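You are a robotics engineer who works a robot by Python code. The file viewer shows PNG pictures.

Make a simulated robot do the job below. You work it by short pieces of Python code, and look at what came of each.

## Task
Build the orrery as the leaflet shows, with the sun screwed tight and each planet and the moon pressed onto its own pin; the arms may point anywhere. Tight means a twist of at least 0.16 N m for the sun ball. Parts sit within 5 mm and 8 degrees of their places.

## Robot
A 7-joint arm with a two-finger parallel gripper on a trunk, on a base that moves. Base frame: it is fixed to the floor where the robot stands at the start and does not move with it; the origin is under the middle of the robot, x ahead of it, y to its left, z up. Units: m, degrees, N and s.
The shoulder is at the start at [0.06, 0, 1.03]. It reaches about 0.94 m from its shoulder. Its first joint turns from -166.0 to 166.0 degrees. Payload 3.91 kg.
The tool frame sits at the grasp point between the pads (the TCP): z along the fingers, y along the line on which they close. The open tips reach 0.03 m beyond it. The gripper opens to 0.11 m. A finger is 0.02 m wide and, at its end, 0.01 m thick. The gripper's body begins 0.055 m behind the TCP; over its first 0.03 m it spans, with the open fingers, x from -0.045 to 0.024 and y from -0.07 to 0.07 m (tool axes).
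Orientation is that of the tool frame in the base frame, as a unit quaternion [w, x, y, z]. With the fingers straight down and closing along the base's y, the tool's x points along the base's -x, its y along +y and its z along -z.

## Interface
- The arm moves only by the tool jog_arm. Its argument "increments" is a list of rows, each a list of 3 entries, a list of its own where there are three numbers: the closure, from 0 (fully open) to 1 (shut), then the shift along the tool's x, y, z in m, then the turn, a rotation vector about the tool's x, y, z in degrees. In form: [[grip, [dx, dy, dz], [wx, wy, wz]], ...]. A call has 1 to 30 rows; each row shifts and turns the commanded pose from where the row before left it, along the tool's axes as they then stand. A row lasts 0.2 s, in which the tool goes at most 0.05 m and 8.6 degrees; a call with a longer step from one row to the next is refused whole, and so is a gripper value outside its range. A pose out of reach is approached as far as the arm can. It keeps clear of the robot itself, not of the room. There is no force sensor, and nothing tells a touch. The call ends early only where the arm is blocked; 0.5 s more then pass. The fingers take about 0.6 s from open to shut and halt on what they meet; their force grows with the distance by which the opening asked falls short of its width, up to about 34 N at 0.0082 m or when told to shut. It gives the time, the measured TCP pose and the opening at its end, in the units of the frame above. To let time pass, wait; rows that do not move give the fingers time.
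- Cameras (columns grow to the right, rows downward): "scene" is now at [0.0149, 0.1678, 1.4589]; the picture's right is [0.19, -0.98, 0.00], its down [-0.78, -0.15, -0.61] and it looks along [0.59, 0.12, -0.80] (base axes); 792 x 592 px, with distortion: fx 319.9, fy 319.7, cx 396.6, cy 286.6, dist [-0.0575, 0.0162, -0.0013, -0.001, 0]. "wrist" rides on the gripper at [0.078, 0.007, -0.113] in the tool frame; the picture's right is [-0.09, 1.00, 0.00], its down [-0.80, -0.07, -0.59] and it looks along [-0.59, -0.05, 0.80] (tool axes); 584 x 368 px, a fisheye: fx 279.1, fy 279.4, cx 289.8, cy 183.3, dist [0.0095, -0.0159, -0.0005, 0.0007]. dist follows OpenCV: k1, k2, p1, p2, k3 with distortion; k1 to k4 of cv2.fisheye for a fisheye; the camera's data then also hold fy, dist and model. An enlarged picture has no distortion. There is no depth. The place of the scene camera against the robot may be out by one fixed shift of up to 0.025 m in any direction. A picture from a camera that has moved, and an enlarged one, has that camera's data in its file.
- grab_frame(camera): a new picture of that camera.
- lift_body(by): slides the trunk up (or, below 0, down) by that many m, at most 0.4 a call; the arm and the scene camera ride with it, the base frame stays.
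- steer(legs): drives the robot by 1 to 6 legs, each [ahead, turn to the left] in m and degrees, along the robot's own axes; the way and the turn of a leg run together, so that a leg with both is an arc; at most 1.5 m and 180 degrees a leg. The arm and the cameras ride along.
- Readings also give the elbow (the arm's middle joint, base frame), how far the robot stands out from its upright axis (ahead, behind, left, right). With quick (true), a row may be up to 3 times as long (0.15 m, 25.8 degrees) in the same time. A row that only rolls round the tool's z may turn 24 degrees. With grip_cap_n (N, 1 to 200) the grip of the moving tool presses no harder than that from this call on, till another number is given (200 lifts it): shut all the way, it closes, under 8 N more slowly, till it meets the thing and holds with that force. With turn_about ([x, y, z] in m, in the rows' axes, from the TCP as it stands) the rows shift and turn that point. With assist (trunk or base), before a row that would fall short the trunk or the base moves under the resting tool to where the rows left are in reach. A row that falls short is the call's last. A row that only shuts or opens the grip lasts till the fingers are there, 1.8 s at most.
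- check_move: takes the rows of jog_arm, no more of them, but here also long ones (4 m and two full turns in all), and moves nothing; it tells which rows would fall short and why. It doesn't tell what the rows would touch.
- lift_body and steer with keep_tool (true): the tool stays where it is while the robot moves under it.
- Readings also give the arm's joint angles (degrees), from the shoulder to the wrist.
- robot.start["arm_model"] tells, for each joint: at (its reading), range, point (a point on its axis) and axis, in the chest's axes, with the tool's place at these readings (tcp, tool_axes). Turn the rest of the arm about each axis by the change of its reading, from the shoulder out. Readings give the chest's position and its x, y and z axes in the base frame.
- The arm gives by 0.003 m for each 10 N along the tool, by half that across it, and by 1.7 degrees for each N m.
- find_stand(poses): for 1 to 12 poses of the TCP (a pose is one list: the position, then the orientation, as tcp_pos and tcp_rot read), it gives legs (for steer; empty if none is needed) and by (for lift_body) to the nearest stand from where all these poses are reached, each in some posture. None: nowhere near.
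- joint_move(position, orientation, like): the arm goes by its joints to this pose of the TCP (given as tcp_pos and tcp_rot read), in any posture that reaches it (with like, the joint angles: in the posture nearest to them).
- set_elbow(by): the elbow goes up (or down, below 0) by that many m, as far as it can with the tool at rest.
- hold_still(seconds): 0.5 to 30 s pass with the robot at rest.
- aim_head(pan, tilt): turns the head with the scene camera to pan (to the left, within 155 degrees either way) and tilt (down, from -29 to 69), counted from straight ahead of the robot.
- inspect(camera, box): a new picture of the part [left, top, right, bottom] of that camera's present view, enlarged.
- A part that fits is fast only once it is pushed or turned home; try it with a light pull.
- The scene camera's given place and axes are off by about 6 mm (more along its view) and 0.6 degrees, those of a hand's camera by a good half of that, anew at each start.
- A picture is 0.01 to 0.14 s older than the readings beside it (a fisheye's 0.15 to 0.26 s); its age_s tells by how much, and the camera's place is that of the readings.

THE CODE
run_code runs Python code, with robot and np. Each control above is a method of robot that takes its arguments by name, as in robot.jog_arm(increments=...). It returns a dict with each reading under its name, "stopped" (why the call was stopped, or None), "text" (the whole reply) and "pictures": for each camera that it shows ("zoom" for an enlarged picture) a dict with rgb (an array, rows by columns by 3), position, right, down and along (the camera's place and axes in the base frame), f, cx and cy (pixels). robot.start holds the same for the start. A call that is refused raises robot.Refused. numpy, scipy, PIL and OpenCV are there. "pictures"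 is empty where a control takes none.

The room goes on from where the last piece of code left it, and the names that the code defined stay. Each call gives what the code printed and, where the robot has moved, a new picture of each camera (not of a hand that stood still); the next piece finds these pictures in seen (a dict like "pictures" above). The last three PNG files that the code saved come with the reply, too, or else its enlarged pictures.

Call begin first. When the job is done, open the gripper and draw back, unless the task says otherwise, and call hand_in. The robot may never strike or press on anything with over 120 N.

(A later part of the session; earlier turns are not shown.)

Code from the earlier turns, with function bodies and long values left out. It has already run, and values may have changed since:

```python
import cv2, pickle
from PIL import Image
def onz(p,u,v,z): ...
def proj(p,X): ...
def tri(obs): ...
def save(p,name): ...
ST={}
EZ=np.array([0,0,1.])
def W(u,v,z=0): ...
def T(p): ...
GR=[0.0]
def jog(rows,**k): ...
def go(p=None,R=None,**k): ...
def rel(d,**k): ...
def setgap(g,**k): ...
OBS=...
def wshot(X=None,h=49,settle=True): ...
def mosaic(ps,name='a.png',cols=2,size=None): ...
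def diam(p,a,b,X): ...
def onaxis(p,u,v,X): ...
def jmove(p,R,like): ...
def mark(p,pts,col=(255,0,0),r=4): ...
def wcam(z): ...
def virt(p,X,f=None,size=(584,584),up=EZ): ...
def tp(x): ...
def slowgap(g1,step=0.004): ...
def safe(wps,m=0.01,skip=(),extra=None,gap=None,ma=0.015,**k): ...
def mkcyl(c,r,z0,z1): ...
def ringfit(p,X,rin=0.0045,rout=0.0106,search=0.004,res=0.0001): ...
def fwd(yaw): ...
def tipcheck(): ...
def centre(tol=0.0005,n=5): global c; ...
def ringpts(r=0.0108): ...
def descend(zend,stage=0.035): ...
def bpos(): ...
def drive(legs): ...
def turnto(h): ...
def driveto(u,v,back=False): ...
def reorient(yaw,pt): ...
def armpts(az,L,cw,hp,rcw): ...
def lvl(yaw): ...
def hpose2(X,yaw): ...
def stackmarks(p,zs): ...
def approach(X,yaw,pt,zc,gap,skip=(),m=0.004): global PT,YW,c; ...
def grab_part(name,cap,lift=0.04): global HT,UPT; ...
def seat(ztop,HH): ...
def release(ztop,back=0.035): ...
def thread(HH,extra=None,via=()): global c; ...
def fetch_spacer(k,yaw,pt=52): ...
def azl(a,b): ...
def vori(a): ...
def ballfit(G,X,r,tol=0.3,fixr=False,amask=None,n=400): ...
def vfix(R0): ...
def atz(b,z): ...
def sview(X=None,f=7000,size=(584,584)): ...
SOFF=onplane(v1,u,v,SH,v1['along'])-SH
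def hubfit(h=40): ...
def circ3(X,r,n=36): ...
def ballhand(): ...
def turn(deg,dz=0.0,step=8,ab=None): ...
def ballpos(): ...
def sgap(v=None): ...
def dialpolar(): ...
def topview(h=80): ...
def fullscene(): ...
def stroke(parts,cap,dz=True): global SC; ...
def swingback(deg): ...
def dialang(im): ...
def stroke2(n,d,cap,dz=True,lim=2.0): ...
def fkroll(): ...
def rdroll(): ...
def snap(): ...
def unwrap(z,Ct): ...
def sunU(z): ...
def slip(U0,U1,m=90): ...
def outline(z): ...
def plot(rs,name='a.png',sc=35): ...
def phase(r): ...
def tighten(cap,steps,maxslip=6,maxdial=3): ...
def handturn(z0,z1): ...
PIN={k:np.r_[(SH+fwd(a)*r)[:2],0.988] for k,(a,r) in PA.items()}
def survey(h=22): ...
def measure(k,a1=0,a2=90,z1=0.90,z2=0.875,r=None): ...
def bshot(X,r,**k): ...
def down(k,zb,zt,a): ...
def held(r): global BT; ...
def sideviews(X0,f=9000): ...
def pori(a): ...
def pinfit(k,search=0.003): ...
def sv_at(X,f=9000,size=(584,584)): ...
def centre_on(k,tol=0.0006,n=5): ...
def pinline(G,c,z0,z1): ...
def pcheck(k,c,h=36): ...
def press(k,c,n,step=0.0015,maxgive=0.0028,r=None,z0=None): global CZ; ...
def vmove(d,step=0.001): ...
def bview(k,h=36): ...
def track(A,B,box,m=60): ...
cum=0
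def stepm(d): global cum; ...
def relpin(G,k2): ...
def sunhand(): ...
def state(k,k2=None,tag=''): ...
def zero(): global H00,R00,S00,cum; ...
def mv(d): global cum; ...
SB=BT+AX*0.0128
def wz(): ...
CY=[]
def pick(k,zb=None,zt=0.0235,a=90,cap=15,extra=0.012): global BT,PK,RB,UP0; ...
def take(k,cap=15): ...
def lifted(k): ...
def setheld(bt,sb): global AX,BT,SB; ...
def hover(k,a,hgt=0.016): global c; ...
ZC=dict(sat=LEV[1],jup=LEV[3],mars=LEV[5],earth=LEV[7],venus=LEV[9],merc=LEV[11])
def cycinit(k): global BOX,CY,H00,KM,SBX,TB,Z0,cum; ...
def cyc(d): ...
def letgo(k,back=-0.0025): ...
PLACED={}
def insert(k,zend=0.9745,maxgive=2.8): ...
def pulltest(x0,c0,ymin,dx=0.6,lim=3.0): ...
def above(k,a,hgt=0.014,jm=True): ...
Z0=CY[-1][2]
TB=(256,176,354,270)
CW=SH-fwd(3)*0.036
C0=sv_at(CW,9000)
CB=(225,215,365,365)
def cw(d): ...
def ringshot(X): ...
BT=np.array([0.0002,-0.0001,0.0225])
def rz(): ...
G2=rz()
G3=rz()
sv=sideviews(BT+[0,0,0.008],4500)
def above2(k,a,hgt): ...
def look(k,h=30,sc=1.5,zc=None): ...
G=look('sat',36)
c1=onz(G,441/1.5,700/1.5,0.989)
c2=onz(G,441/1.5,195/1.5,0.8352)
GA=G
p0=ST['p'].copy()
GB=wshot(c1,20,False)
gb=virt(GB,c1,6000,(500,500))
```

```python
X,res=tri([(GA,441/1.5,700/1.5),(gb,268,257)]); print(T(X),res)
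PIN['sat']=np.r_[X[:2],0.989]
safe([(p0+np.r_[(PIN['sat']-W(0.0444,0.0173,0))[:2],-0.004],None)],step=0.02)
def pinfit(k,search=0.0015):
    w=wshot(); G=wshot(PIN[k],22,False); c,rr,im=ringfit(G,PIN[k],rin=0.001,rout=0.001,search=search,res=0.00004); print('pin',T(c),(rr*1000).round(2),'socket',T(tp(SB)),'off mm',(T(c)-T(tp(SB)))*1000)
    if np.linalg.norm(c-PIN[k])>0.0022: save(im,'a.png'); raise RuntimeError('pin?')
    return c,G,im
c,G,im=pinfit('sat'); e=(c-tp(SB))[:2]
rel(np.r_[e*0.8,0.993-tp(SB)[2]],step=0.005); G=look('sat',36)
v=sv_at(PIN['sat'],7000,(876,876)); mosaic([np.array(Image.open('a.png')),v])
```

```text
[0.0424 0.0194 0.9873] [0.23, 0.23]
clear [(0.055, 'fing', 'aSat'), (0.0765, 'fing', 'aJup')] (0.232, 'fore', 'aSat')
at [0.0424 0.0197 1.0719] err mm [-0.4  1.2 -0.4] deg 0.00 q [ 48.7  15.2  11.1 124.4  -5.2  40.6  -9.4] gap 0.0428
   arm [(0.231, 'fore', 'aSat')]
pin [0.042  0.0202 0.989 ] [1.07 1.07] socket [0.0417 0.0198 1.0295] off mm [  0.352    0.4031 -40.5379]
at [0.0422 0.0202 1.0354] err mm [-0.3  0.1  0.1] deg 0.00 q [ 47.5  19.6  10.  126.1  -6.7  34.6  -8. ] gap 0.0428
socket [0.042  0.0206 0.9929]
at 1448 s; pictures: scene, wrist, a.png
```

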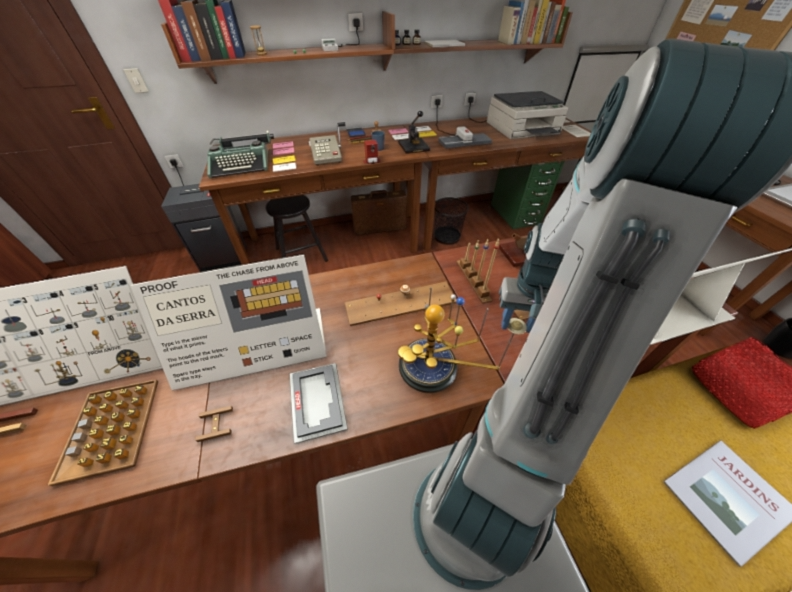

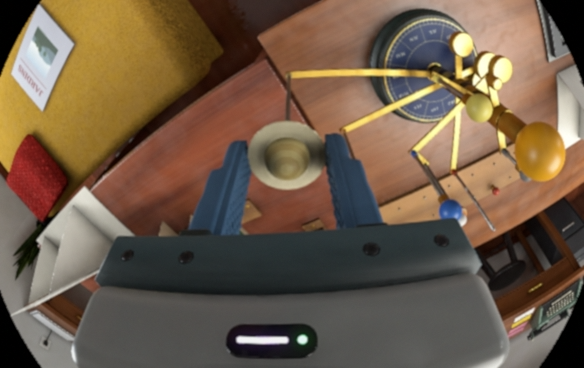

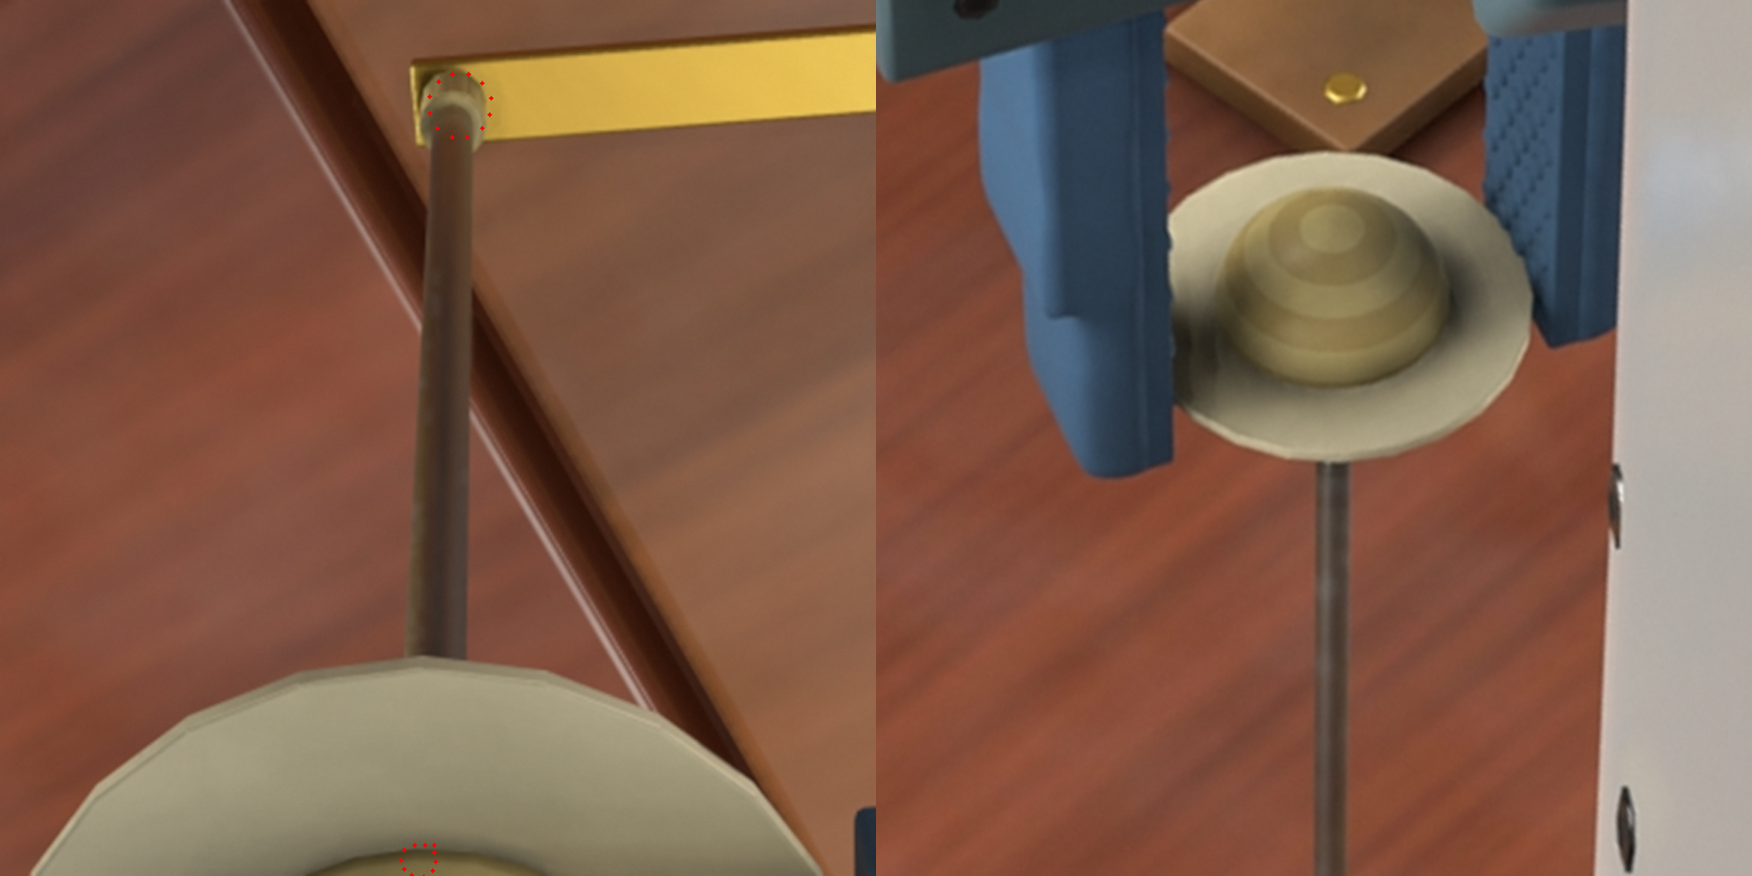

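```python
RB=0.0215
jog([[GR[0],[-0.0007,-0.0002,0.002],[0,0,0]]])
def cyc(d):
    mv(d); Z=wz(); a=track(Z0,Z,TB,90)*KM; wcam(Z); pj=track(Z0,Z,PB,25)*KM*0.55
    rd=(T(tp(SB))-H00)*1000; CY.append((cum,a,Z,rd)); print('cmd %5.1f'%cum,'z %.4f'%tp(SB)[2],'read',rd.round(1),'give %.1f'%(rd[2]-cum),'collar mm',a.round(2),'ball',pj.round(2)); return a,rd
_cycinit=cycinit
def cycinit(k):
    global PB
    _cycinit(k); u,v=proj(wcam(Z0),tp(BT)); PB=(int(u-55),int(v-70),int(u+55),int(min(v+30,555)))
mosaic(insert('sat',zend=0.9745))
```

```text
mm per px at collar 0.223 start [0.043  0.0199 0.9896]
cmd  -3.0 z 0.9872 read [ 0.4 -0.5 -2.3] give 0.7 collar mm [0.01 0.59] ball [-0.02 -0.  ]
cmd  -6.0 z 0.9854 read [-1.  -0.6 -4.2] give 1.8 collar mm [0.91 1.33] ball [-0.01  0.  ]
cmd  -9.0 z 0.9813 read [-1.5 -0.1 -8.3] give 0.7 collar mm [0.35 2.86] ball [-0.04 -0.  ]
cmd -10.2 z 0.9803 read [-1.1 -0.4 -9.3] give 0.9 collar mm [0.4  2.66] ball [-0.07 -0.  ]
cmd -11.4 z 0.9794 read [  0.7  -0.2 -10.2] give 1.3 collar mm [0.55 3.49] ball [-0.19 -0.01]
cmd -12.7 z 0.9791 read [ -0.9  -1.  -10.5] give 2.2 collar mm [0.98 3.37] ball [-0.07 -0.01]
cmd -13.9 z 0.9783 read [ -0.9  -0.2 -11.3] give 2.6 collar mm [1.2  3.31] ball [-0.17 -0.01]
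cmd -15.1 z 0.9774 read [ -1.7  -1.1 -12.2] give 2.9 collar mm [1.58 3.06] ball [-0.09  0.04]
stop
at 1460 s; pictures: scene, wrist, a.png
```

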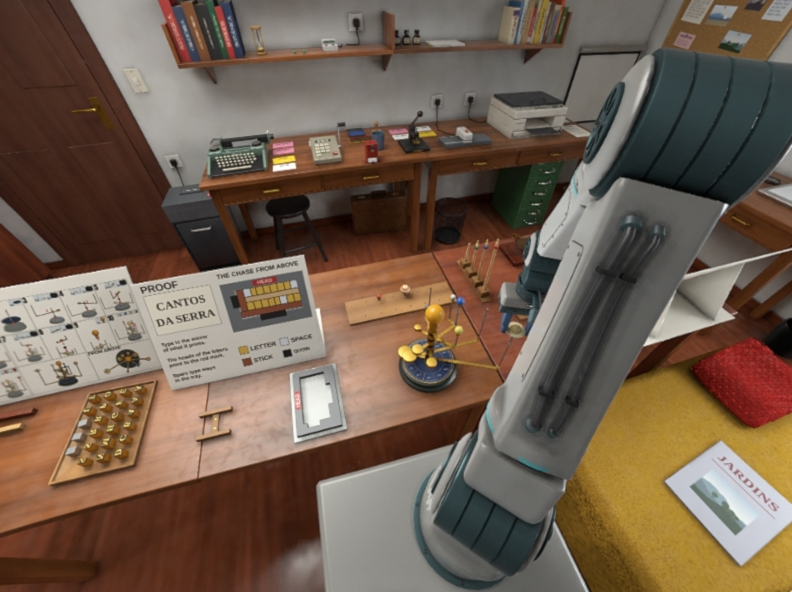

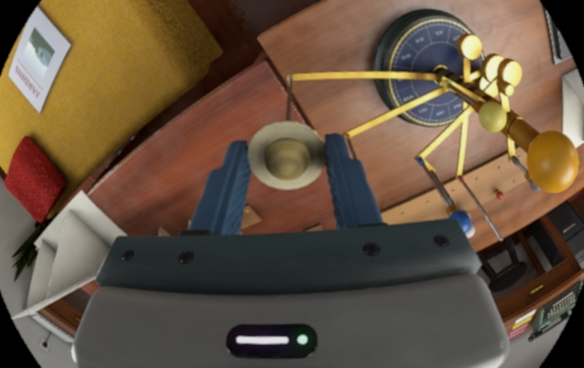

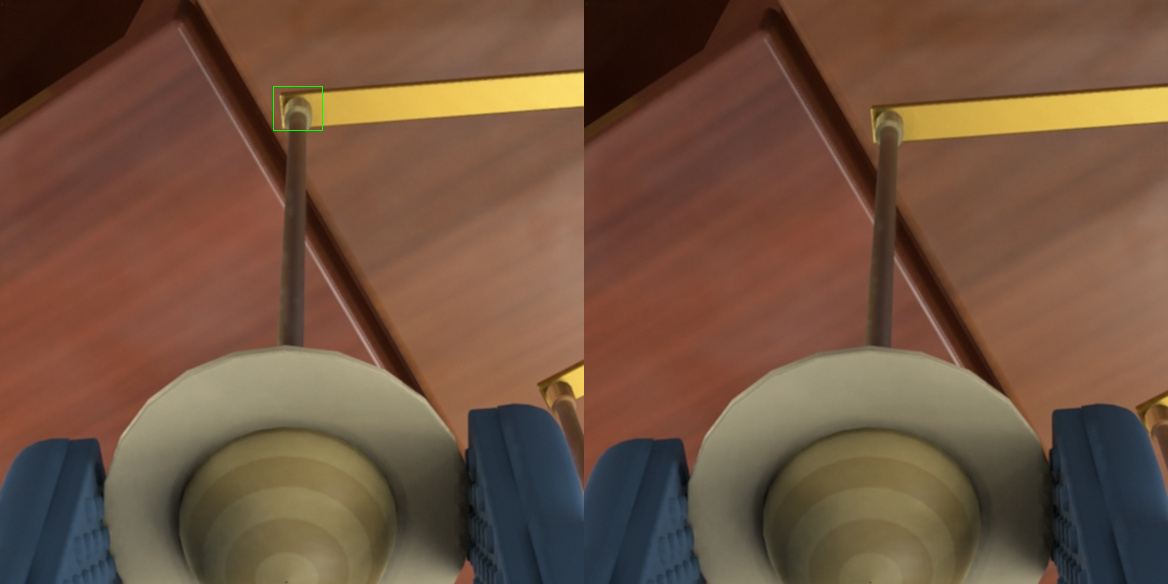

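```python
def gauge(X,box=(232,232,352,352)):
    global CW,C0,CB,CF
    CW=X; C0=sv_at(CW,9000); CB=box
    im0=C0['rgb'].copy(); cv2.rectangle(im0,CB[:2],CB[2:],(0,255,0),1); save(im0,'a.png')
gauge(np.r_[PIN['sat'][:2],ZC['sat']+0.004],(200,200,400,400))
```

```text
at 1460 s; pictures: a.png
```

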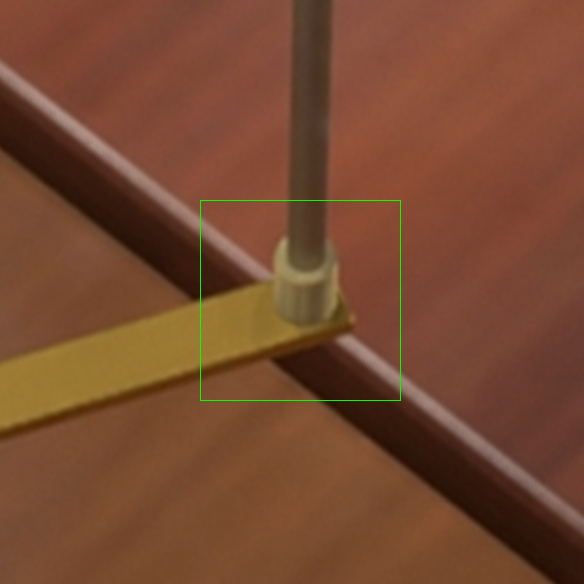

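```python
CB=(272,240,342,328)
def cw(d):
    a,rd=cyc(d); B=sv_at(CW,9000); g=track(C0,B,CB,40)/(9/np.linalg.norm(CW+SOFF-C0['position'])); print('      gauge mm',g.round(2)); return a,g
for d in (-0.001,0.002,0.0015,0.001,0.0008,0.0008,0.0008): cw(d)
```

```text
cmd -16.1 z 0.9764 read [ -1.1  -1.6 -13.2] give 2.9 collar mm [2.11 2.78] ball [-0.11  0.11]
      gauge mm [-0.02  0.35]
cmd -14.1 z 0.9782 read [ -1.3  -1.3 -11.4] give 2.7 collar mm [1.6  2.74] ball [-0.11  0.14]
      gauge mm [-0.09 -0.23]
cmd -12.6 z 0.9786 read [ -0.8  -0.5 -11. ] give 1.6 collar mm [1.01 2.92] ball [-0.1   0.13]
      gauge mm [-0.02 -0.4 ]
cmd -11.6 z 0.9792 read [ -1.5  -1.1 -10.4] give 1.2 collar mm [0.95 2.93] ball [-0.07  0.12]
      gauge mm [-0.01 -0.53]
cmd -10.8 z 0.9792 read [ -0.1   0.4 -10.4] give 0.4 collar mm [0.52 3.08] ball [-0.07  0.1 ]
      gauge mm [-0.02 -0.97]
cmd -10.0 z 0.9800 read [ 0.2 -0.6 -9.6] give 0.4 collar mm [0.08 3.47] ball [-0.05  0.08]
      gauge mm [-0.18 -1.62]
cmd  -9.2 z 0.9810 read [-0.7  0.4 -8.6] give 0.6 collar mm [-0.91  3.55] ball [-0.11  0.04]
      gauge mm [ 0.29 -2.04]
at 1468 s; pictures: scene, wrist, 3910_zoom.png, 3913_zoom.png, 3915_zoom.png
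```

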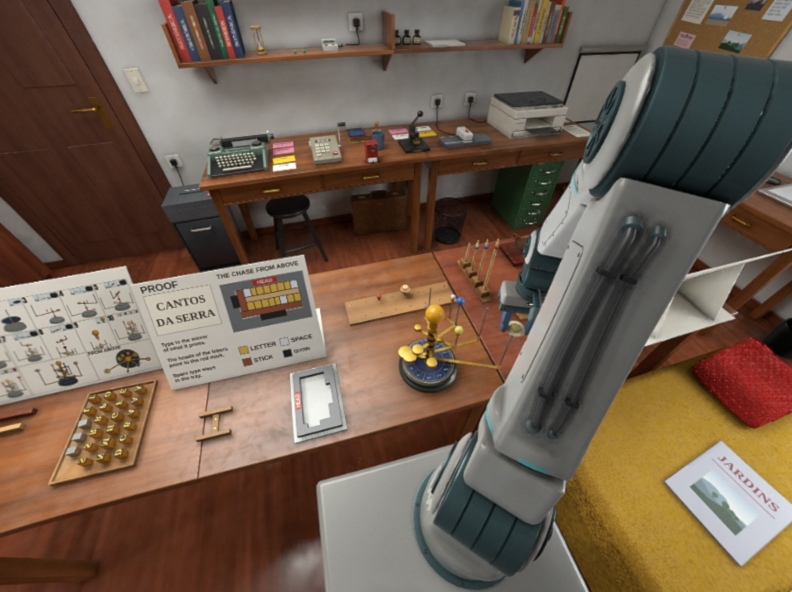

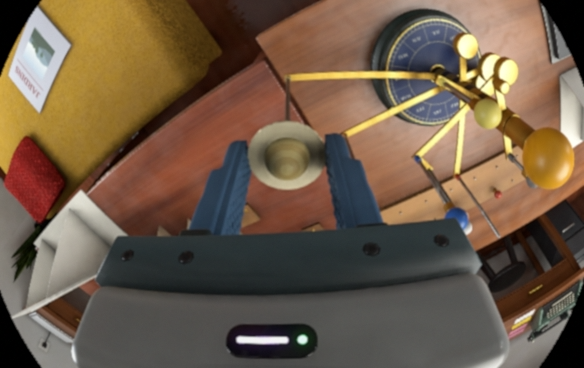

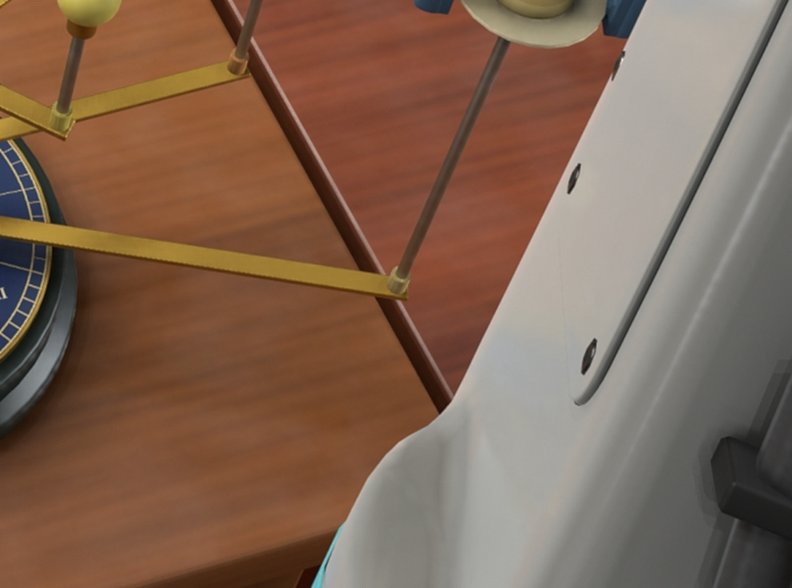

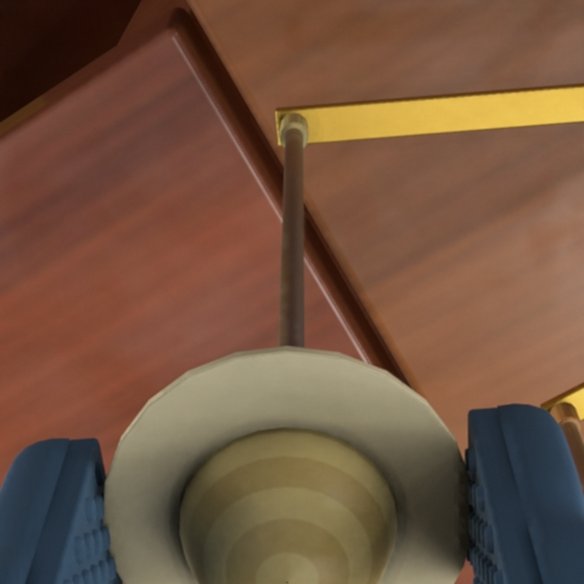

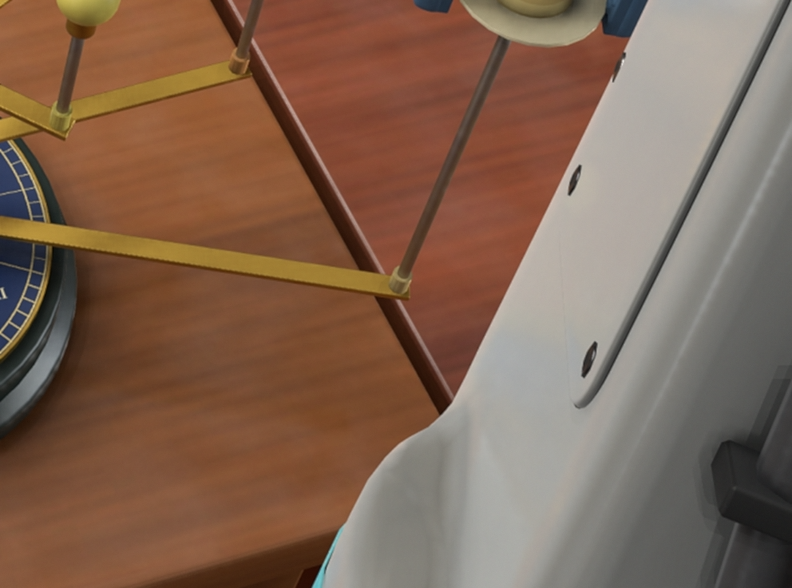

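```python
cw(-0.0012); cw(-0.0012)
slowgap(0.053,0.003); cyc(0.0); Zr=CY[-1][2]
PLACED['sat']=np.r_[PIN['sat'][:2],0.9995]; OBS['sat']=mkcyl(T(PIN['sat'])[:2],0.022,0.985,1.013)
rel([0,0,0.05],step=0.008); wshot(); v=sv_at(PIN['sat'],4000)
ims=pick('jup'); mosaic([Zr,v]+ims[1:],cols=2,size=(500,500))
```

```text
cmd -10.4 z 0.9806 read [-0.9  0.2 -9. ] give 1.4 collar mm [-0.83  3.49] ball [-0.03  0.05]
      gauge mm [ 0.21 -1.89]
cmd -11.6 z 0.9792 read [ -0.8  -1.  -10.4] give 1.2 collar mm [-0.4   3.36] ball [-0.03  0.05]
      gauge mm [ 0.18 -1.33]
gap 0.0525
cmd -11.6 z 0.9790 read [ -0.7  -0.7 -10.6] give 1.0 collar mm [-0.66  3.45] ball [-0.24  0.08]
at [0.0433 0.019  1.0711] err mm [ 0.4  0.7 -0.9] deg 0.00 q [ 48.4  15.4  10.6 124.1  -4.5  40.8 -10.2] gap 0.0525
gap 0.0436
clear [(0.0423, 'fing', 'sat'), (0.0696, 'fing', 'aSat')] (0.236, 'fore', 'sat')
at [0.0428 0.0203 1.1015] err mm [-0.9  1.3  1.5] deg 0.00 q [ 48.7  12.1  10.7 122.4  -3.3  45.7 -11.4] gap 0.0436
   arm [(0.238, 'fore', 'sat')]
clear [(0.0538, 'cam', 'aMars'), (0.0569, 'fing', 'sat')] (0.141, 'fore', 'aMars')
at [0.3876 0.1753 0.9152] err mm [-0.7  1.1 -0.8] deg 0.14 q [ 15.6  63.3  15.1  65.  -17.   53.7   1.2] gap 0.0436
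   arm [(0.14, 'fore', 'aMars')]
clear [(0.0313, 'fing', 'jup'), (0.056, 'cam', 'aMars')] (0.126, 'fore', 'aMars')
at [0.399  0.1729 0.886 ] err mm [ 1.3 -0.9  0. ] deg 0.27 q [ 6.4 67.2 -3.1 60.2  3.4 52.6 79.9] gap 0.0436
   arm [(0.128, 'fore', 'aMars')]
jup [0.3978 0.1755 0.8198] [0.2, 0.2] [0.0157 0.0154] 101 122
clear [(0.0362, 'fing', 'board'), (0.0379, 'fing', 'peg4')] (0.107, 'fore', 'aMars')
at [0.3969 0.1753 0.8562] err mm [-1.  -0.7 -0.6] deg 0.00 q [ 6.2 70.1 -3.1 59.6  3.7 50.4 79.9] gap 0.0436
   arm [(0.107, 'fore', 'aMars')]
clear [(0.0228, 'fing', 'board'), (0.0265, 'fing', 'peg4')] (0.097, 'fore', 'aMars')
at [0.3972 0.1777 0.8447] err mm [0.7 0.9 1.4] deg 0.22 q [ 6.  71.5 -3.2 58.9  3.8 49.7 80.1] gap 0.0436
   arm [(0.099, 'fore', 'aMars')]
in tool [-0.47 -0.55 24.79] by size [-12.68  -1.94  45.33] tilt [-0.14  0.05]
at 1486 s; pictures: scene, wrist, a.png
```

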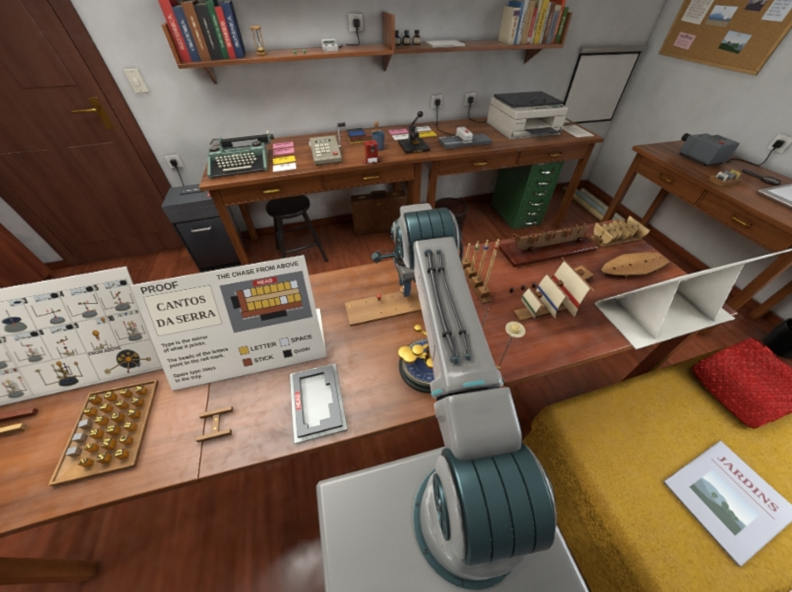

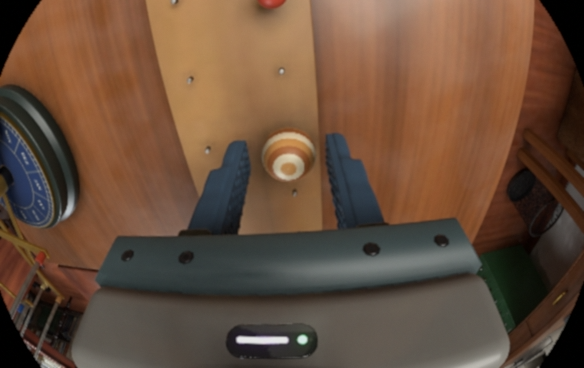

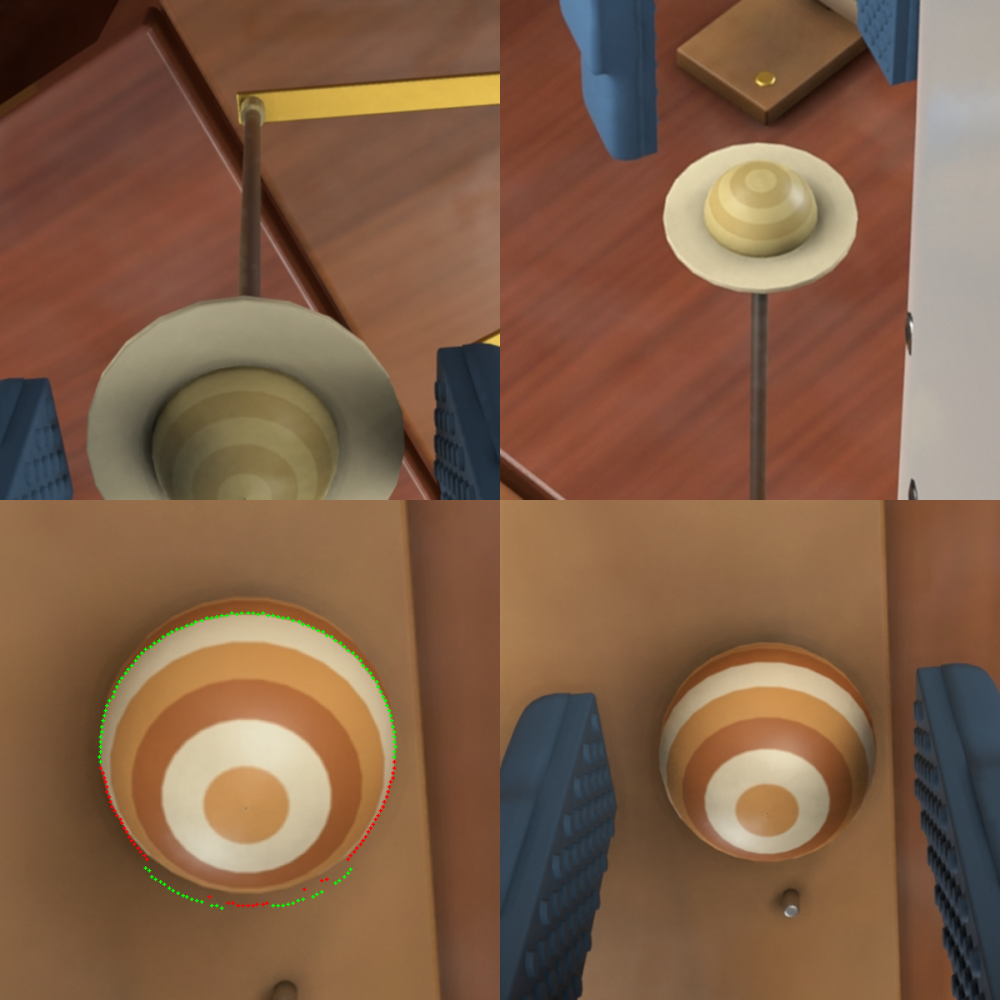

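```python
G=ims[2]; k_=584/500
X=onz(G,267.5*k_,252*k_,0.8141); print(T(X),diam(G,(159*k_,252*k_),(376*k_,252*k_),X), 'pole z',onaxis(G,264*k_,313*k_,X))
RB=0.0158; JZ=0.8141; CAPZ=RB*np.cos(np.radians(32.7)); CAPR=RB*np.sin(np.radians(32.7))
def capshot(X):
    wshot(); G=wshot(X,45,False); c_,r_,im=ringfit(G,X+[0,0,CAPZ],rin=CAPR*0.52,rout=CAPR,search=0.003,res=0.0001); c_=c_-[0,0,CAPZ]; t=ST['fR'].T@(c_-ST['fp']); print('jup',T(c_),(r_*1000).round(2),'in tool',(t*1000).round(2),'tilt',np.degrees(ST['fR'].T@EZ)[:2].round(2),'gap',ST['gap']); return c_,t,G,im
X2,t,G,im=capshot(X)
safe([(ST['p']+np.r_[(X-ST['fp'])[:2]*0.8,JZ+0.0225-ST['fp'][2]],None)],skip=('jup',),m=0.004,step=0.004)
X2,t,G,im=capshot(X); mosaic([mark(G,np.array([X]),r=4),im],size=(584,584))
```

```text
[0.3985 0.175  0.8141] 0.03158816843681245 pole z 0.8300751472770789
jup [0.3985 0.1748 0.8141] [3.33 8.54] in tool [-2.81  0.79 30.57] tilt [-0.14  0.06] gap 0.0436
clear [(0.0162, 'fing', 'board'), (0.0243, 'fing', 'peg4')] (0.093, 'fore', 'aMars')
at [0.398  0.1749 0.8361] err mm [ 0.1 -0.6 -0.6] deg 0.00 q [ 6.2 72.6 -3.2 58.   3.8 49.5 79.9] gap 0.0436
   arm [(0.093, 'fore', 'aMars')]
jup [0.3975 0.1752 0.8141] [4.42 8.48] in tool [ 0.09  0.1  22.07] tilt [-0.14 -0.01] gap 0.0436
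at 1488 s; pictures: scene, wrist, a.png
```

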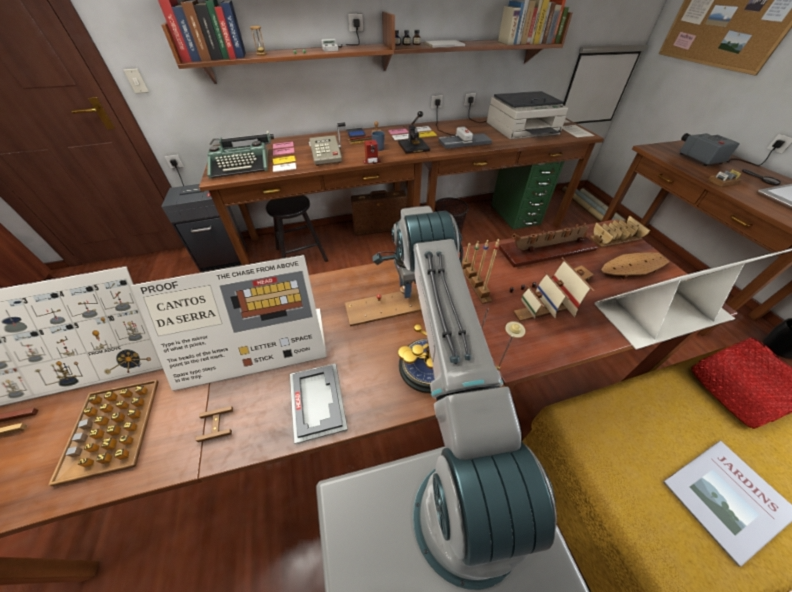

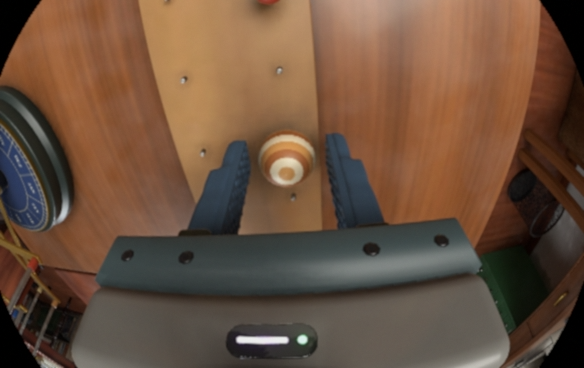

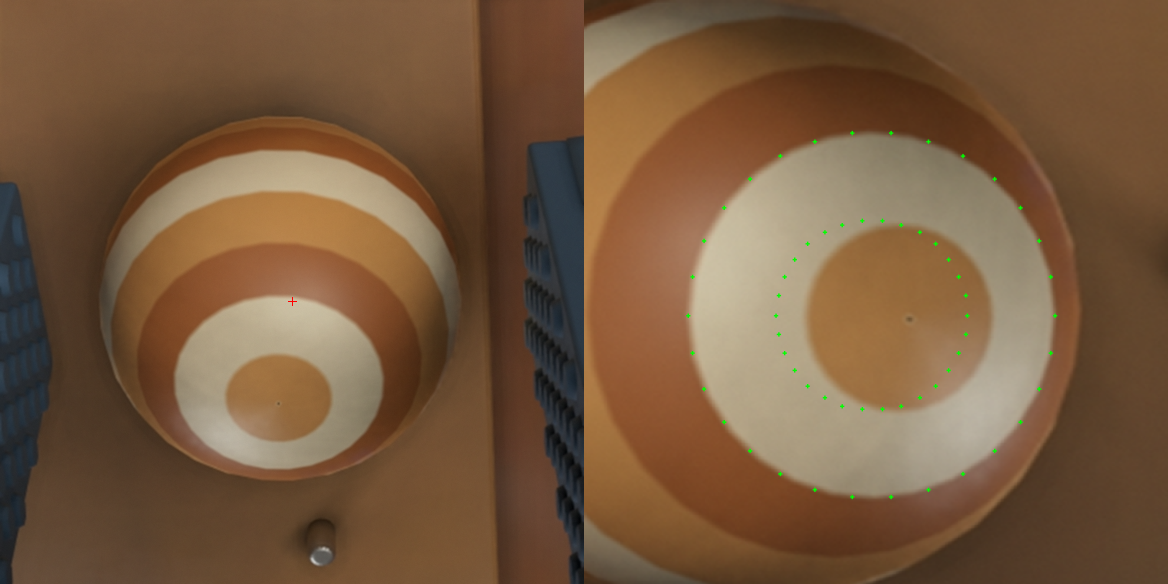

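```python
BT=t.copy(); G0=G
slowgap(0.036); setgap(0.0,grip_cap_n=15); assert 0.027<ST['gap']<0.033
rel([0,0,0.012],step=0.002); rel([0,0,0.04],step=0.008); wshot(); G3=wshot(tp(BT),45,False); OBS.pop('jup')
safe([(W(0.393,0.175,1.10),vori(90)),(W(0.27,0.24,1.20),vori(90))],step=0.035)
sv=sideviews(BT+[0,0,0.008],5000); mosaic([G0,G3]+sv)
```

```text
gap 0.0356
gap 0.0292
at [0.3974 0.1752 0.8491] err mm [-0.8  0.   1.3] deg 0.00 q [ 6.1 71.2 -3.3 58.9  3.9 50.  79.9] gap 0.0292
at [0.3985 0.1754 0.8876] err mm [ 1.1  0.5 -1.5] deg 0.11 q [ 5.9 66.9 -3.5 60.9  4.  52.4 79.8] gap 0.0292
clear [(0.0796, 'fing', 'board'), (0.0801, 'fing', 'peg4')] (0.138, 'fore', 'aMars')
at [0.2695 0.2367 1.2001] err mm [ 0.4 -3.4  0.1] deg 0.59 q [ 1.2 24.2 -2.9 86.1  1.7 70.  85.1] gap 0.0292
   arm [(0.314, 'upper', 'venus')]
jm at [0.0802 0.3902 1.4499] [-15.3  -1.3   4.6  78.6   0.1 103.1 109.4] elbow [-0.2332  0.2795  1.5446]
at [0.0797 0.3912 1.4496] err mm [-0.7  0.9 -0.3] deg 0.18 q [-16.3  -1.4   3.8  78.6  -0.2 102.8  19.6] gap 0.0292
at 1501 s; pictures: scene, wrist, a.png
```

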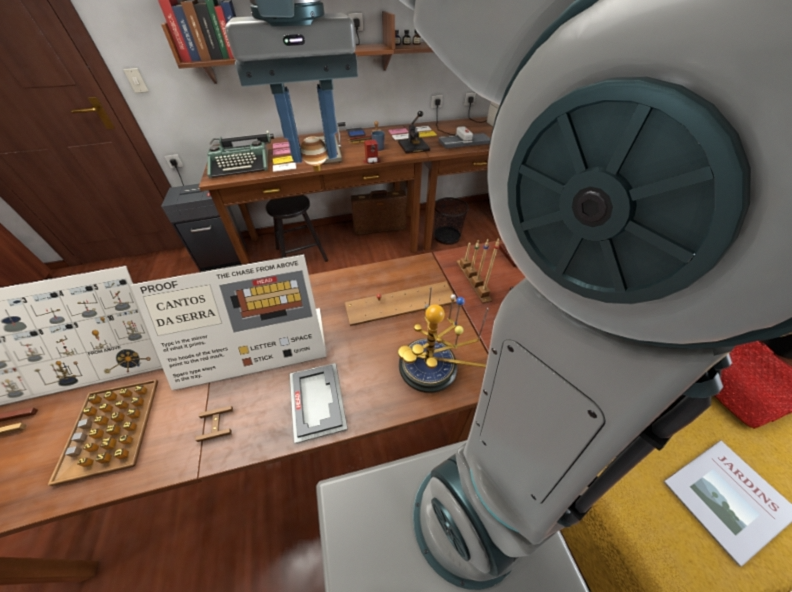

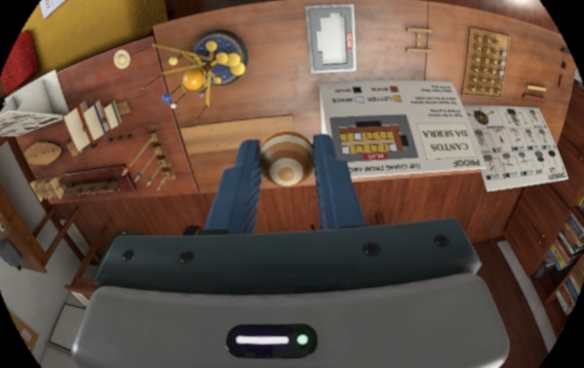

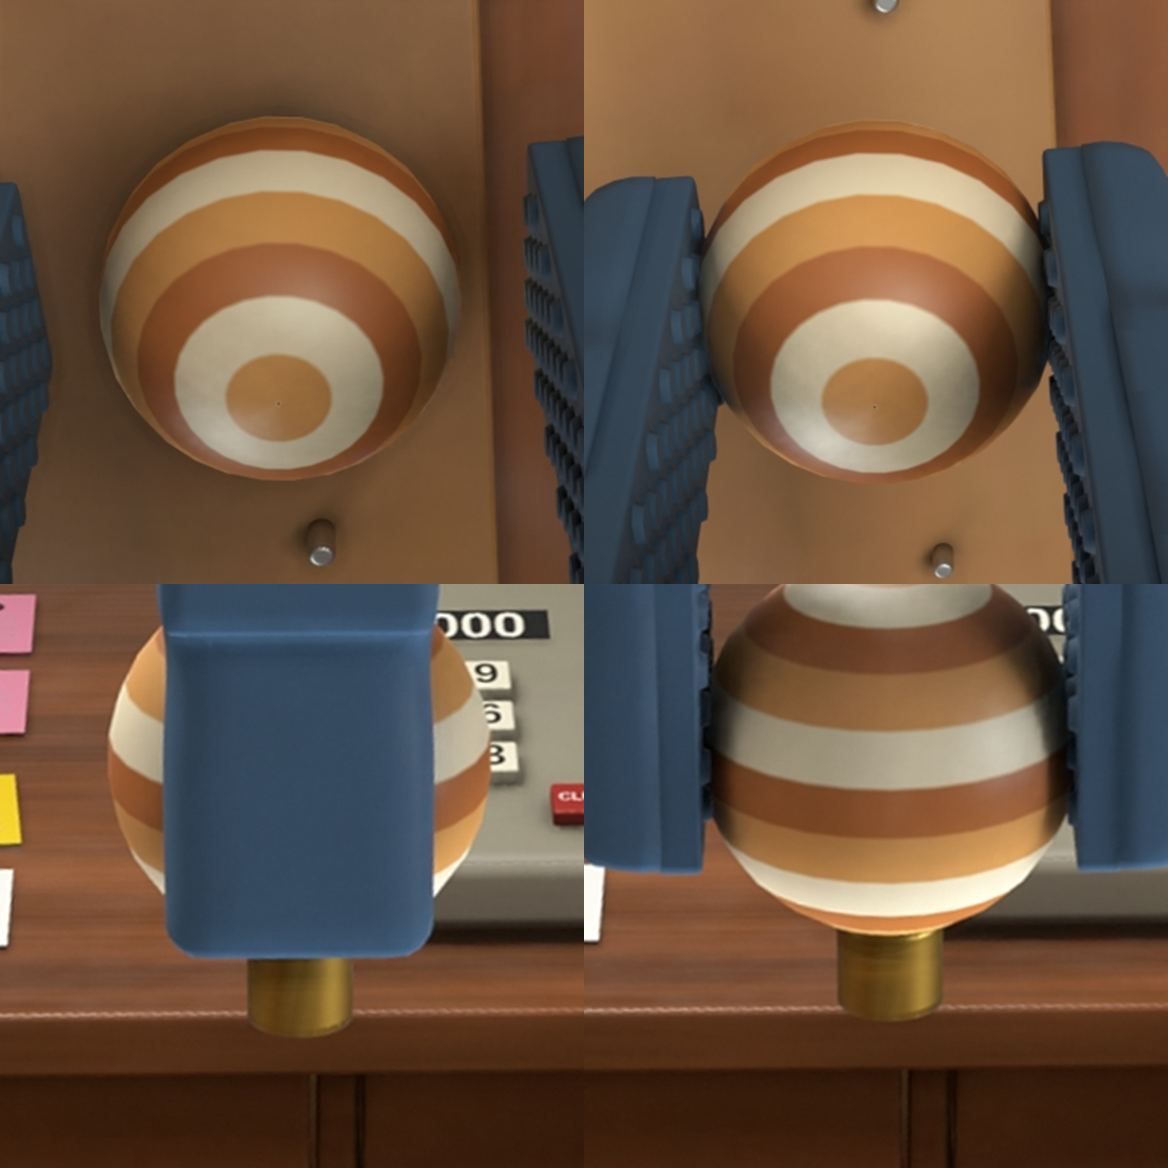

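```python
setheld([-0.1,0,22.0],[-0.1,0.0,45.3]); RB=0.0158
above2('jup',-1,0.024); G=look('jup',36)
```

```text
jm at [0.1261 0.0467 1.1705] [ 34.6  13.5   5.9 107.2  -1.8  59.5 -29.2] elbow [-0.1561  0.2017  1.52  ]
clear [(0.0375, 'fing', 'aJup'), (0.0412, 'fing', 'earth')] (0.203, 'fore', 'sat')
at [0.1243 0.0493 1.0585] err mm [-1.6  1.7  0.2] deg 0.53 q [ 33.9  22.6   5.2 115.1  -2.5  42.6 -28.6] gap 0.0292
   arm [(0.203, 'fore', 'sat')]
socket [0.1246 0.0493 1.0126]
at 1506 s; pictures: scene, wrist, a.png
```

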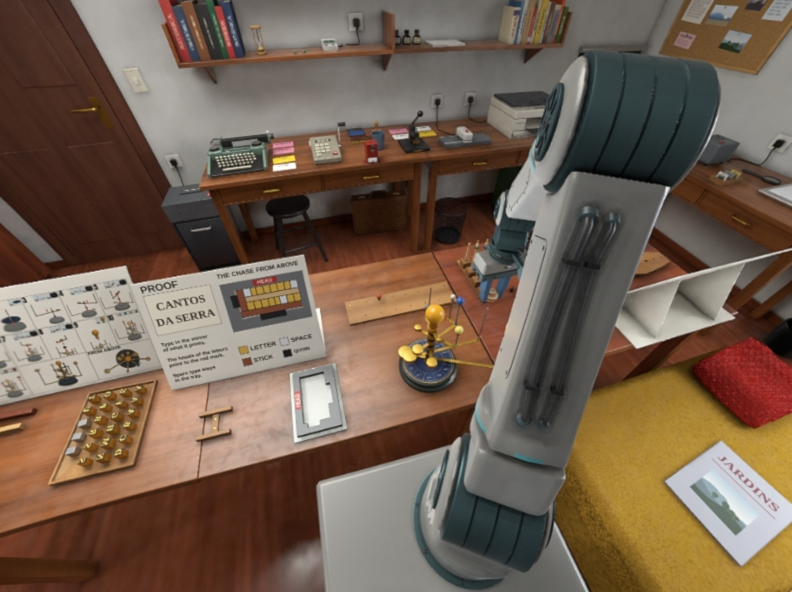

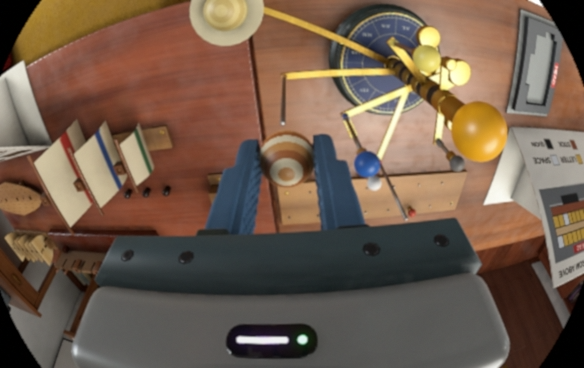

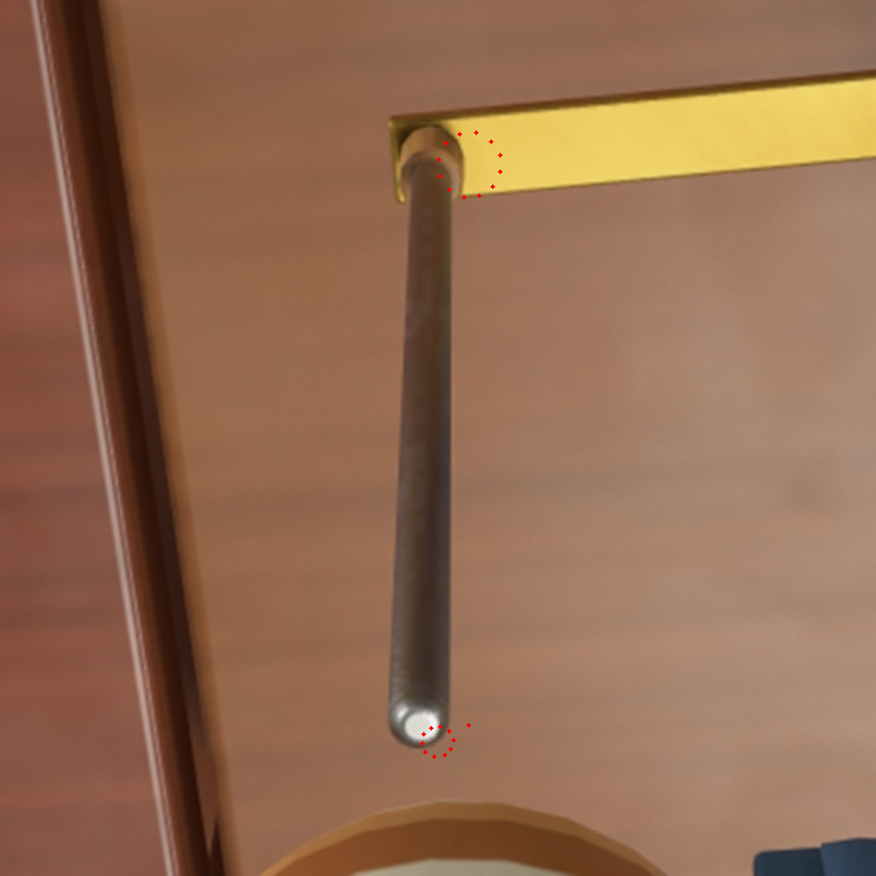

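```python
c1=onz(G,421/1.5,726/1.5,0.9885); c2=onz(G,430/1.5,178/1.5,ZC['jup']+0.01); print(T(c1),T(c2)); c1[2]=0.989; PIN['jup']=c1
go(ST['p']+np.r_[(c1-tp(SB))[:2]*0.9,-0.002],vfix(pori(-1)),step=0.003)
c,G,im=centre_on('jup',0.0007,3); PIN['jup']=c; wshot()
rel(np.r_[(c-tp(SB))[:2]*0.5,0.9915-tp(SB)[2]],step=0.004); G=look('jup',36)
v=sv_at(PIN['jup'],7000,(876,876)); mosaic([np.array(Image.open('a.png')),v])
```

```text
[0.1246 0.0463 0.9885] [0.1255 0.0454 0.8602]
at [0.124  0.0448 1.0577] err mm [ 0.2 -1.7  1.4] deg 0.41 q [ 34.   22.8   5.  115.2  -3.   41.8 -29. ] gap 0.0292
pin [0.1248 0.0457 0.989 ] [1.07 1.07] socket [0.1246 0.0452 1.0121] off mm [  0.1483   0.5014 -23.0822]
at [0.1245 0.0459 1.0348] err mm [ 0.1  0.6 -2.1] deg 0.00 q [ 33.5  25.1   4.7 116.   -3.3  39.  -28.3] gap 0.0292
socket [0.1247 0.0465 0.9902]
at 1510 s; pictures: scene, wrist, a.png
```

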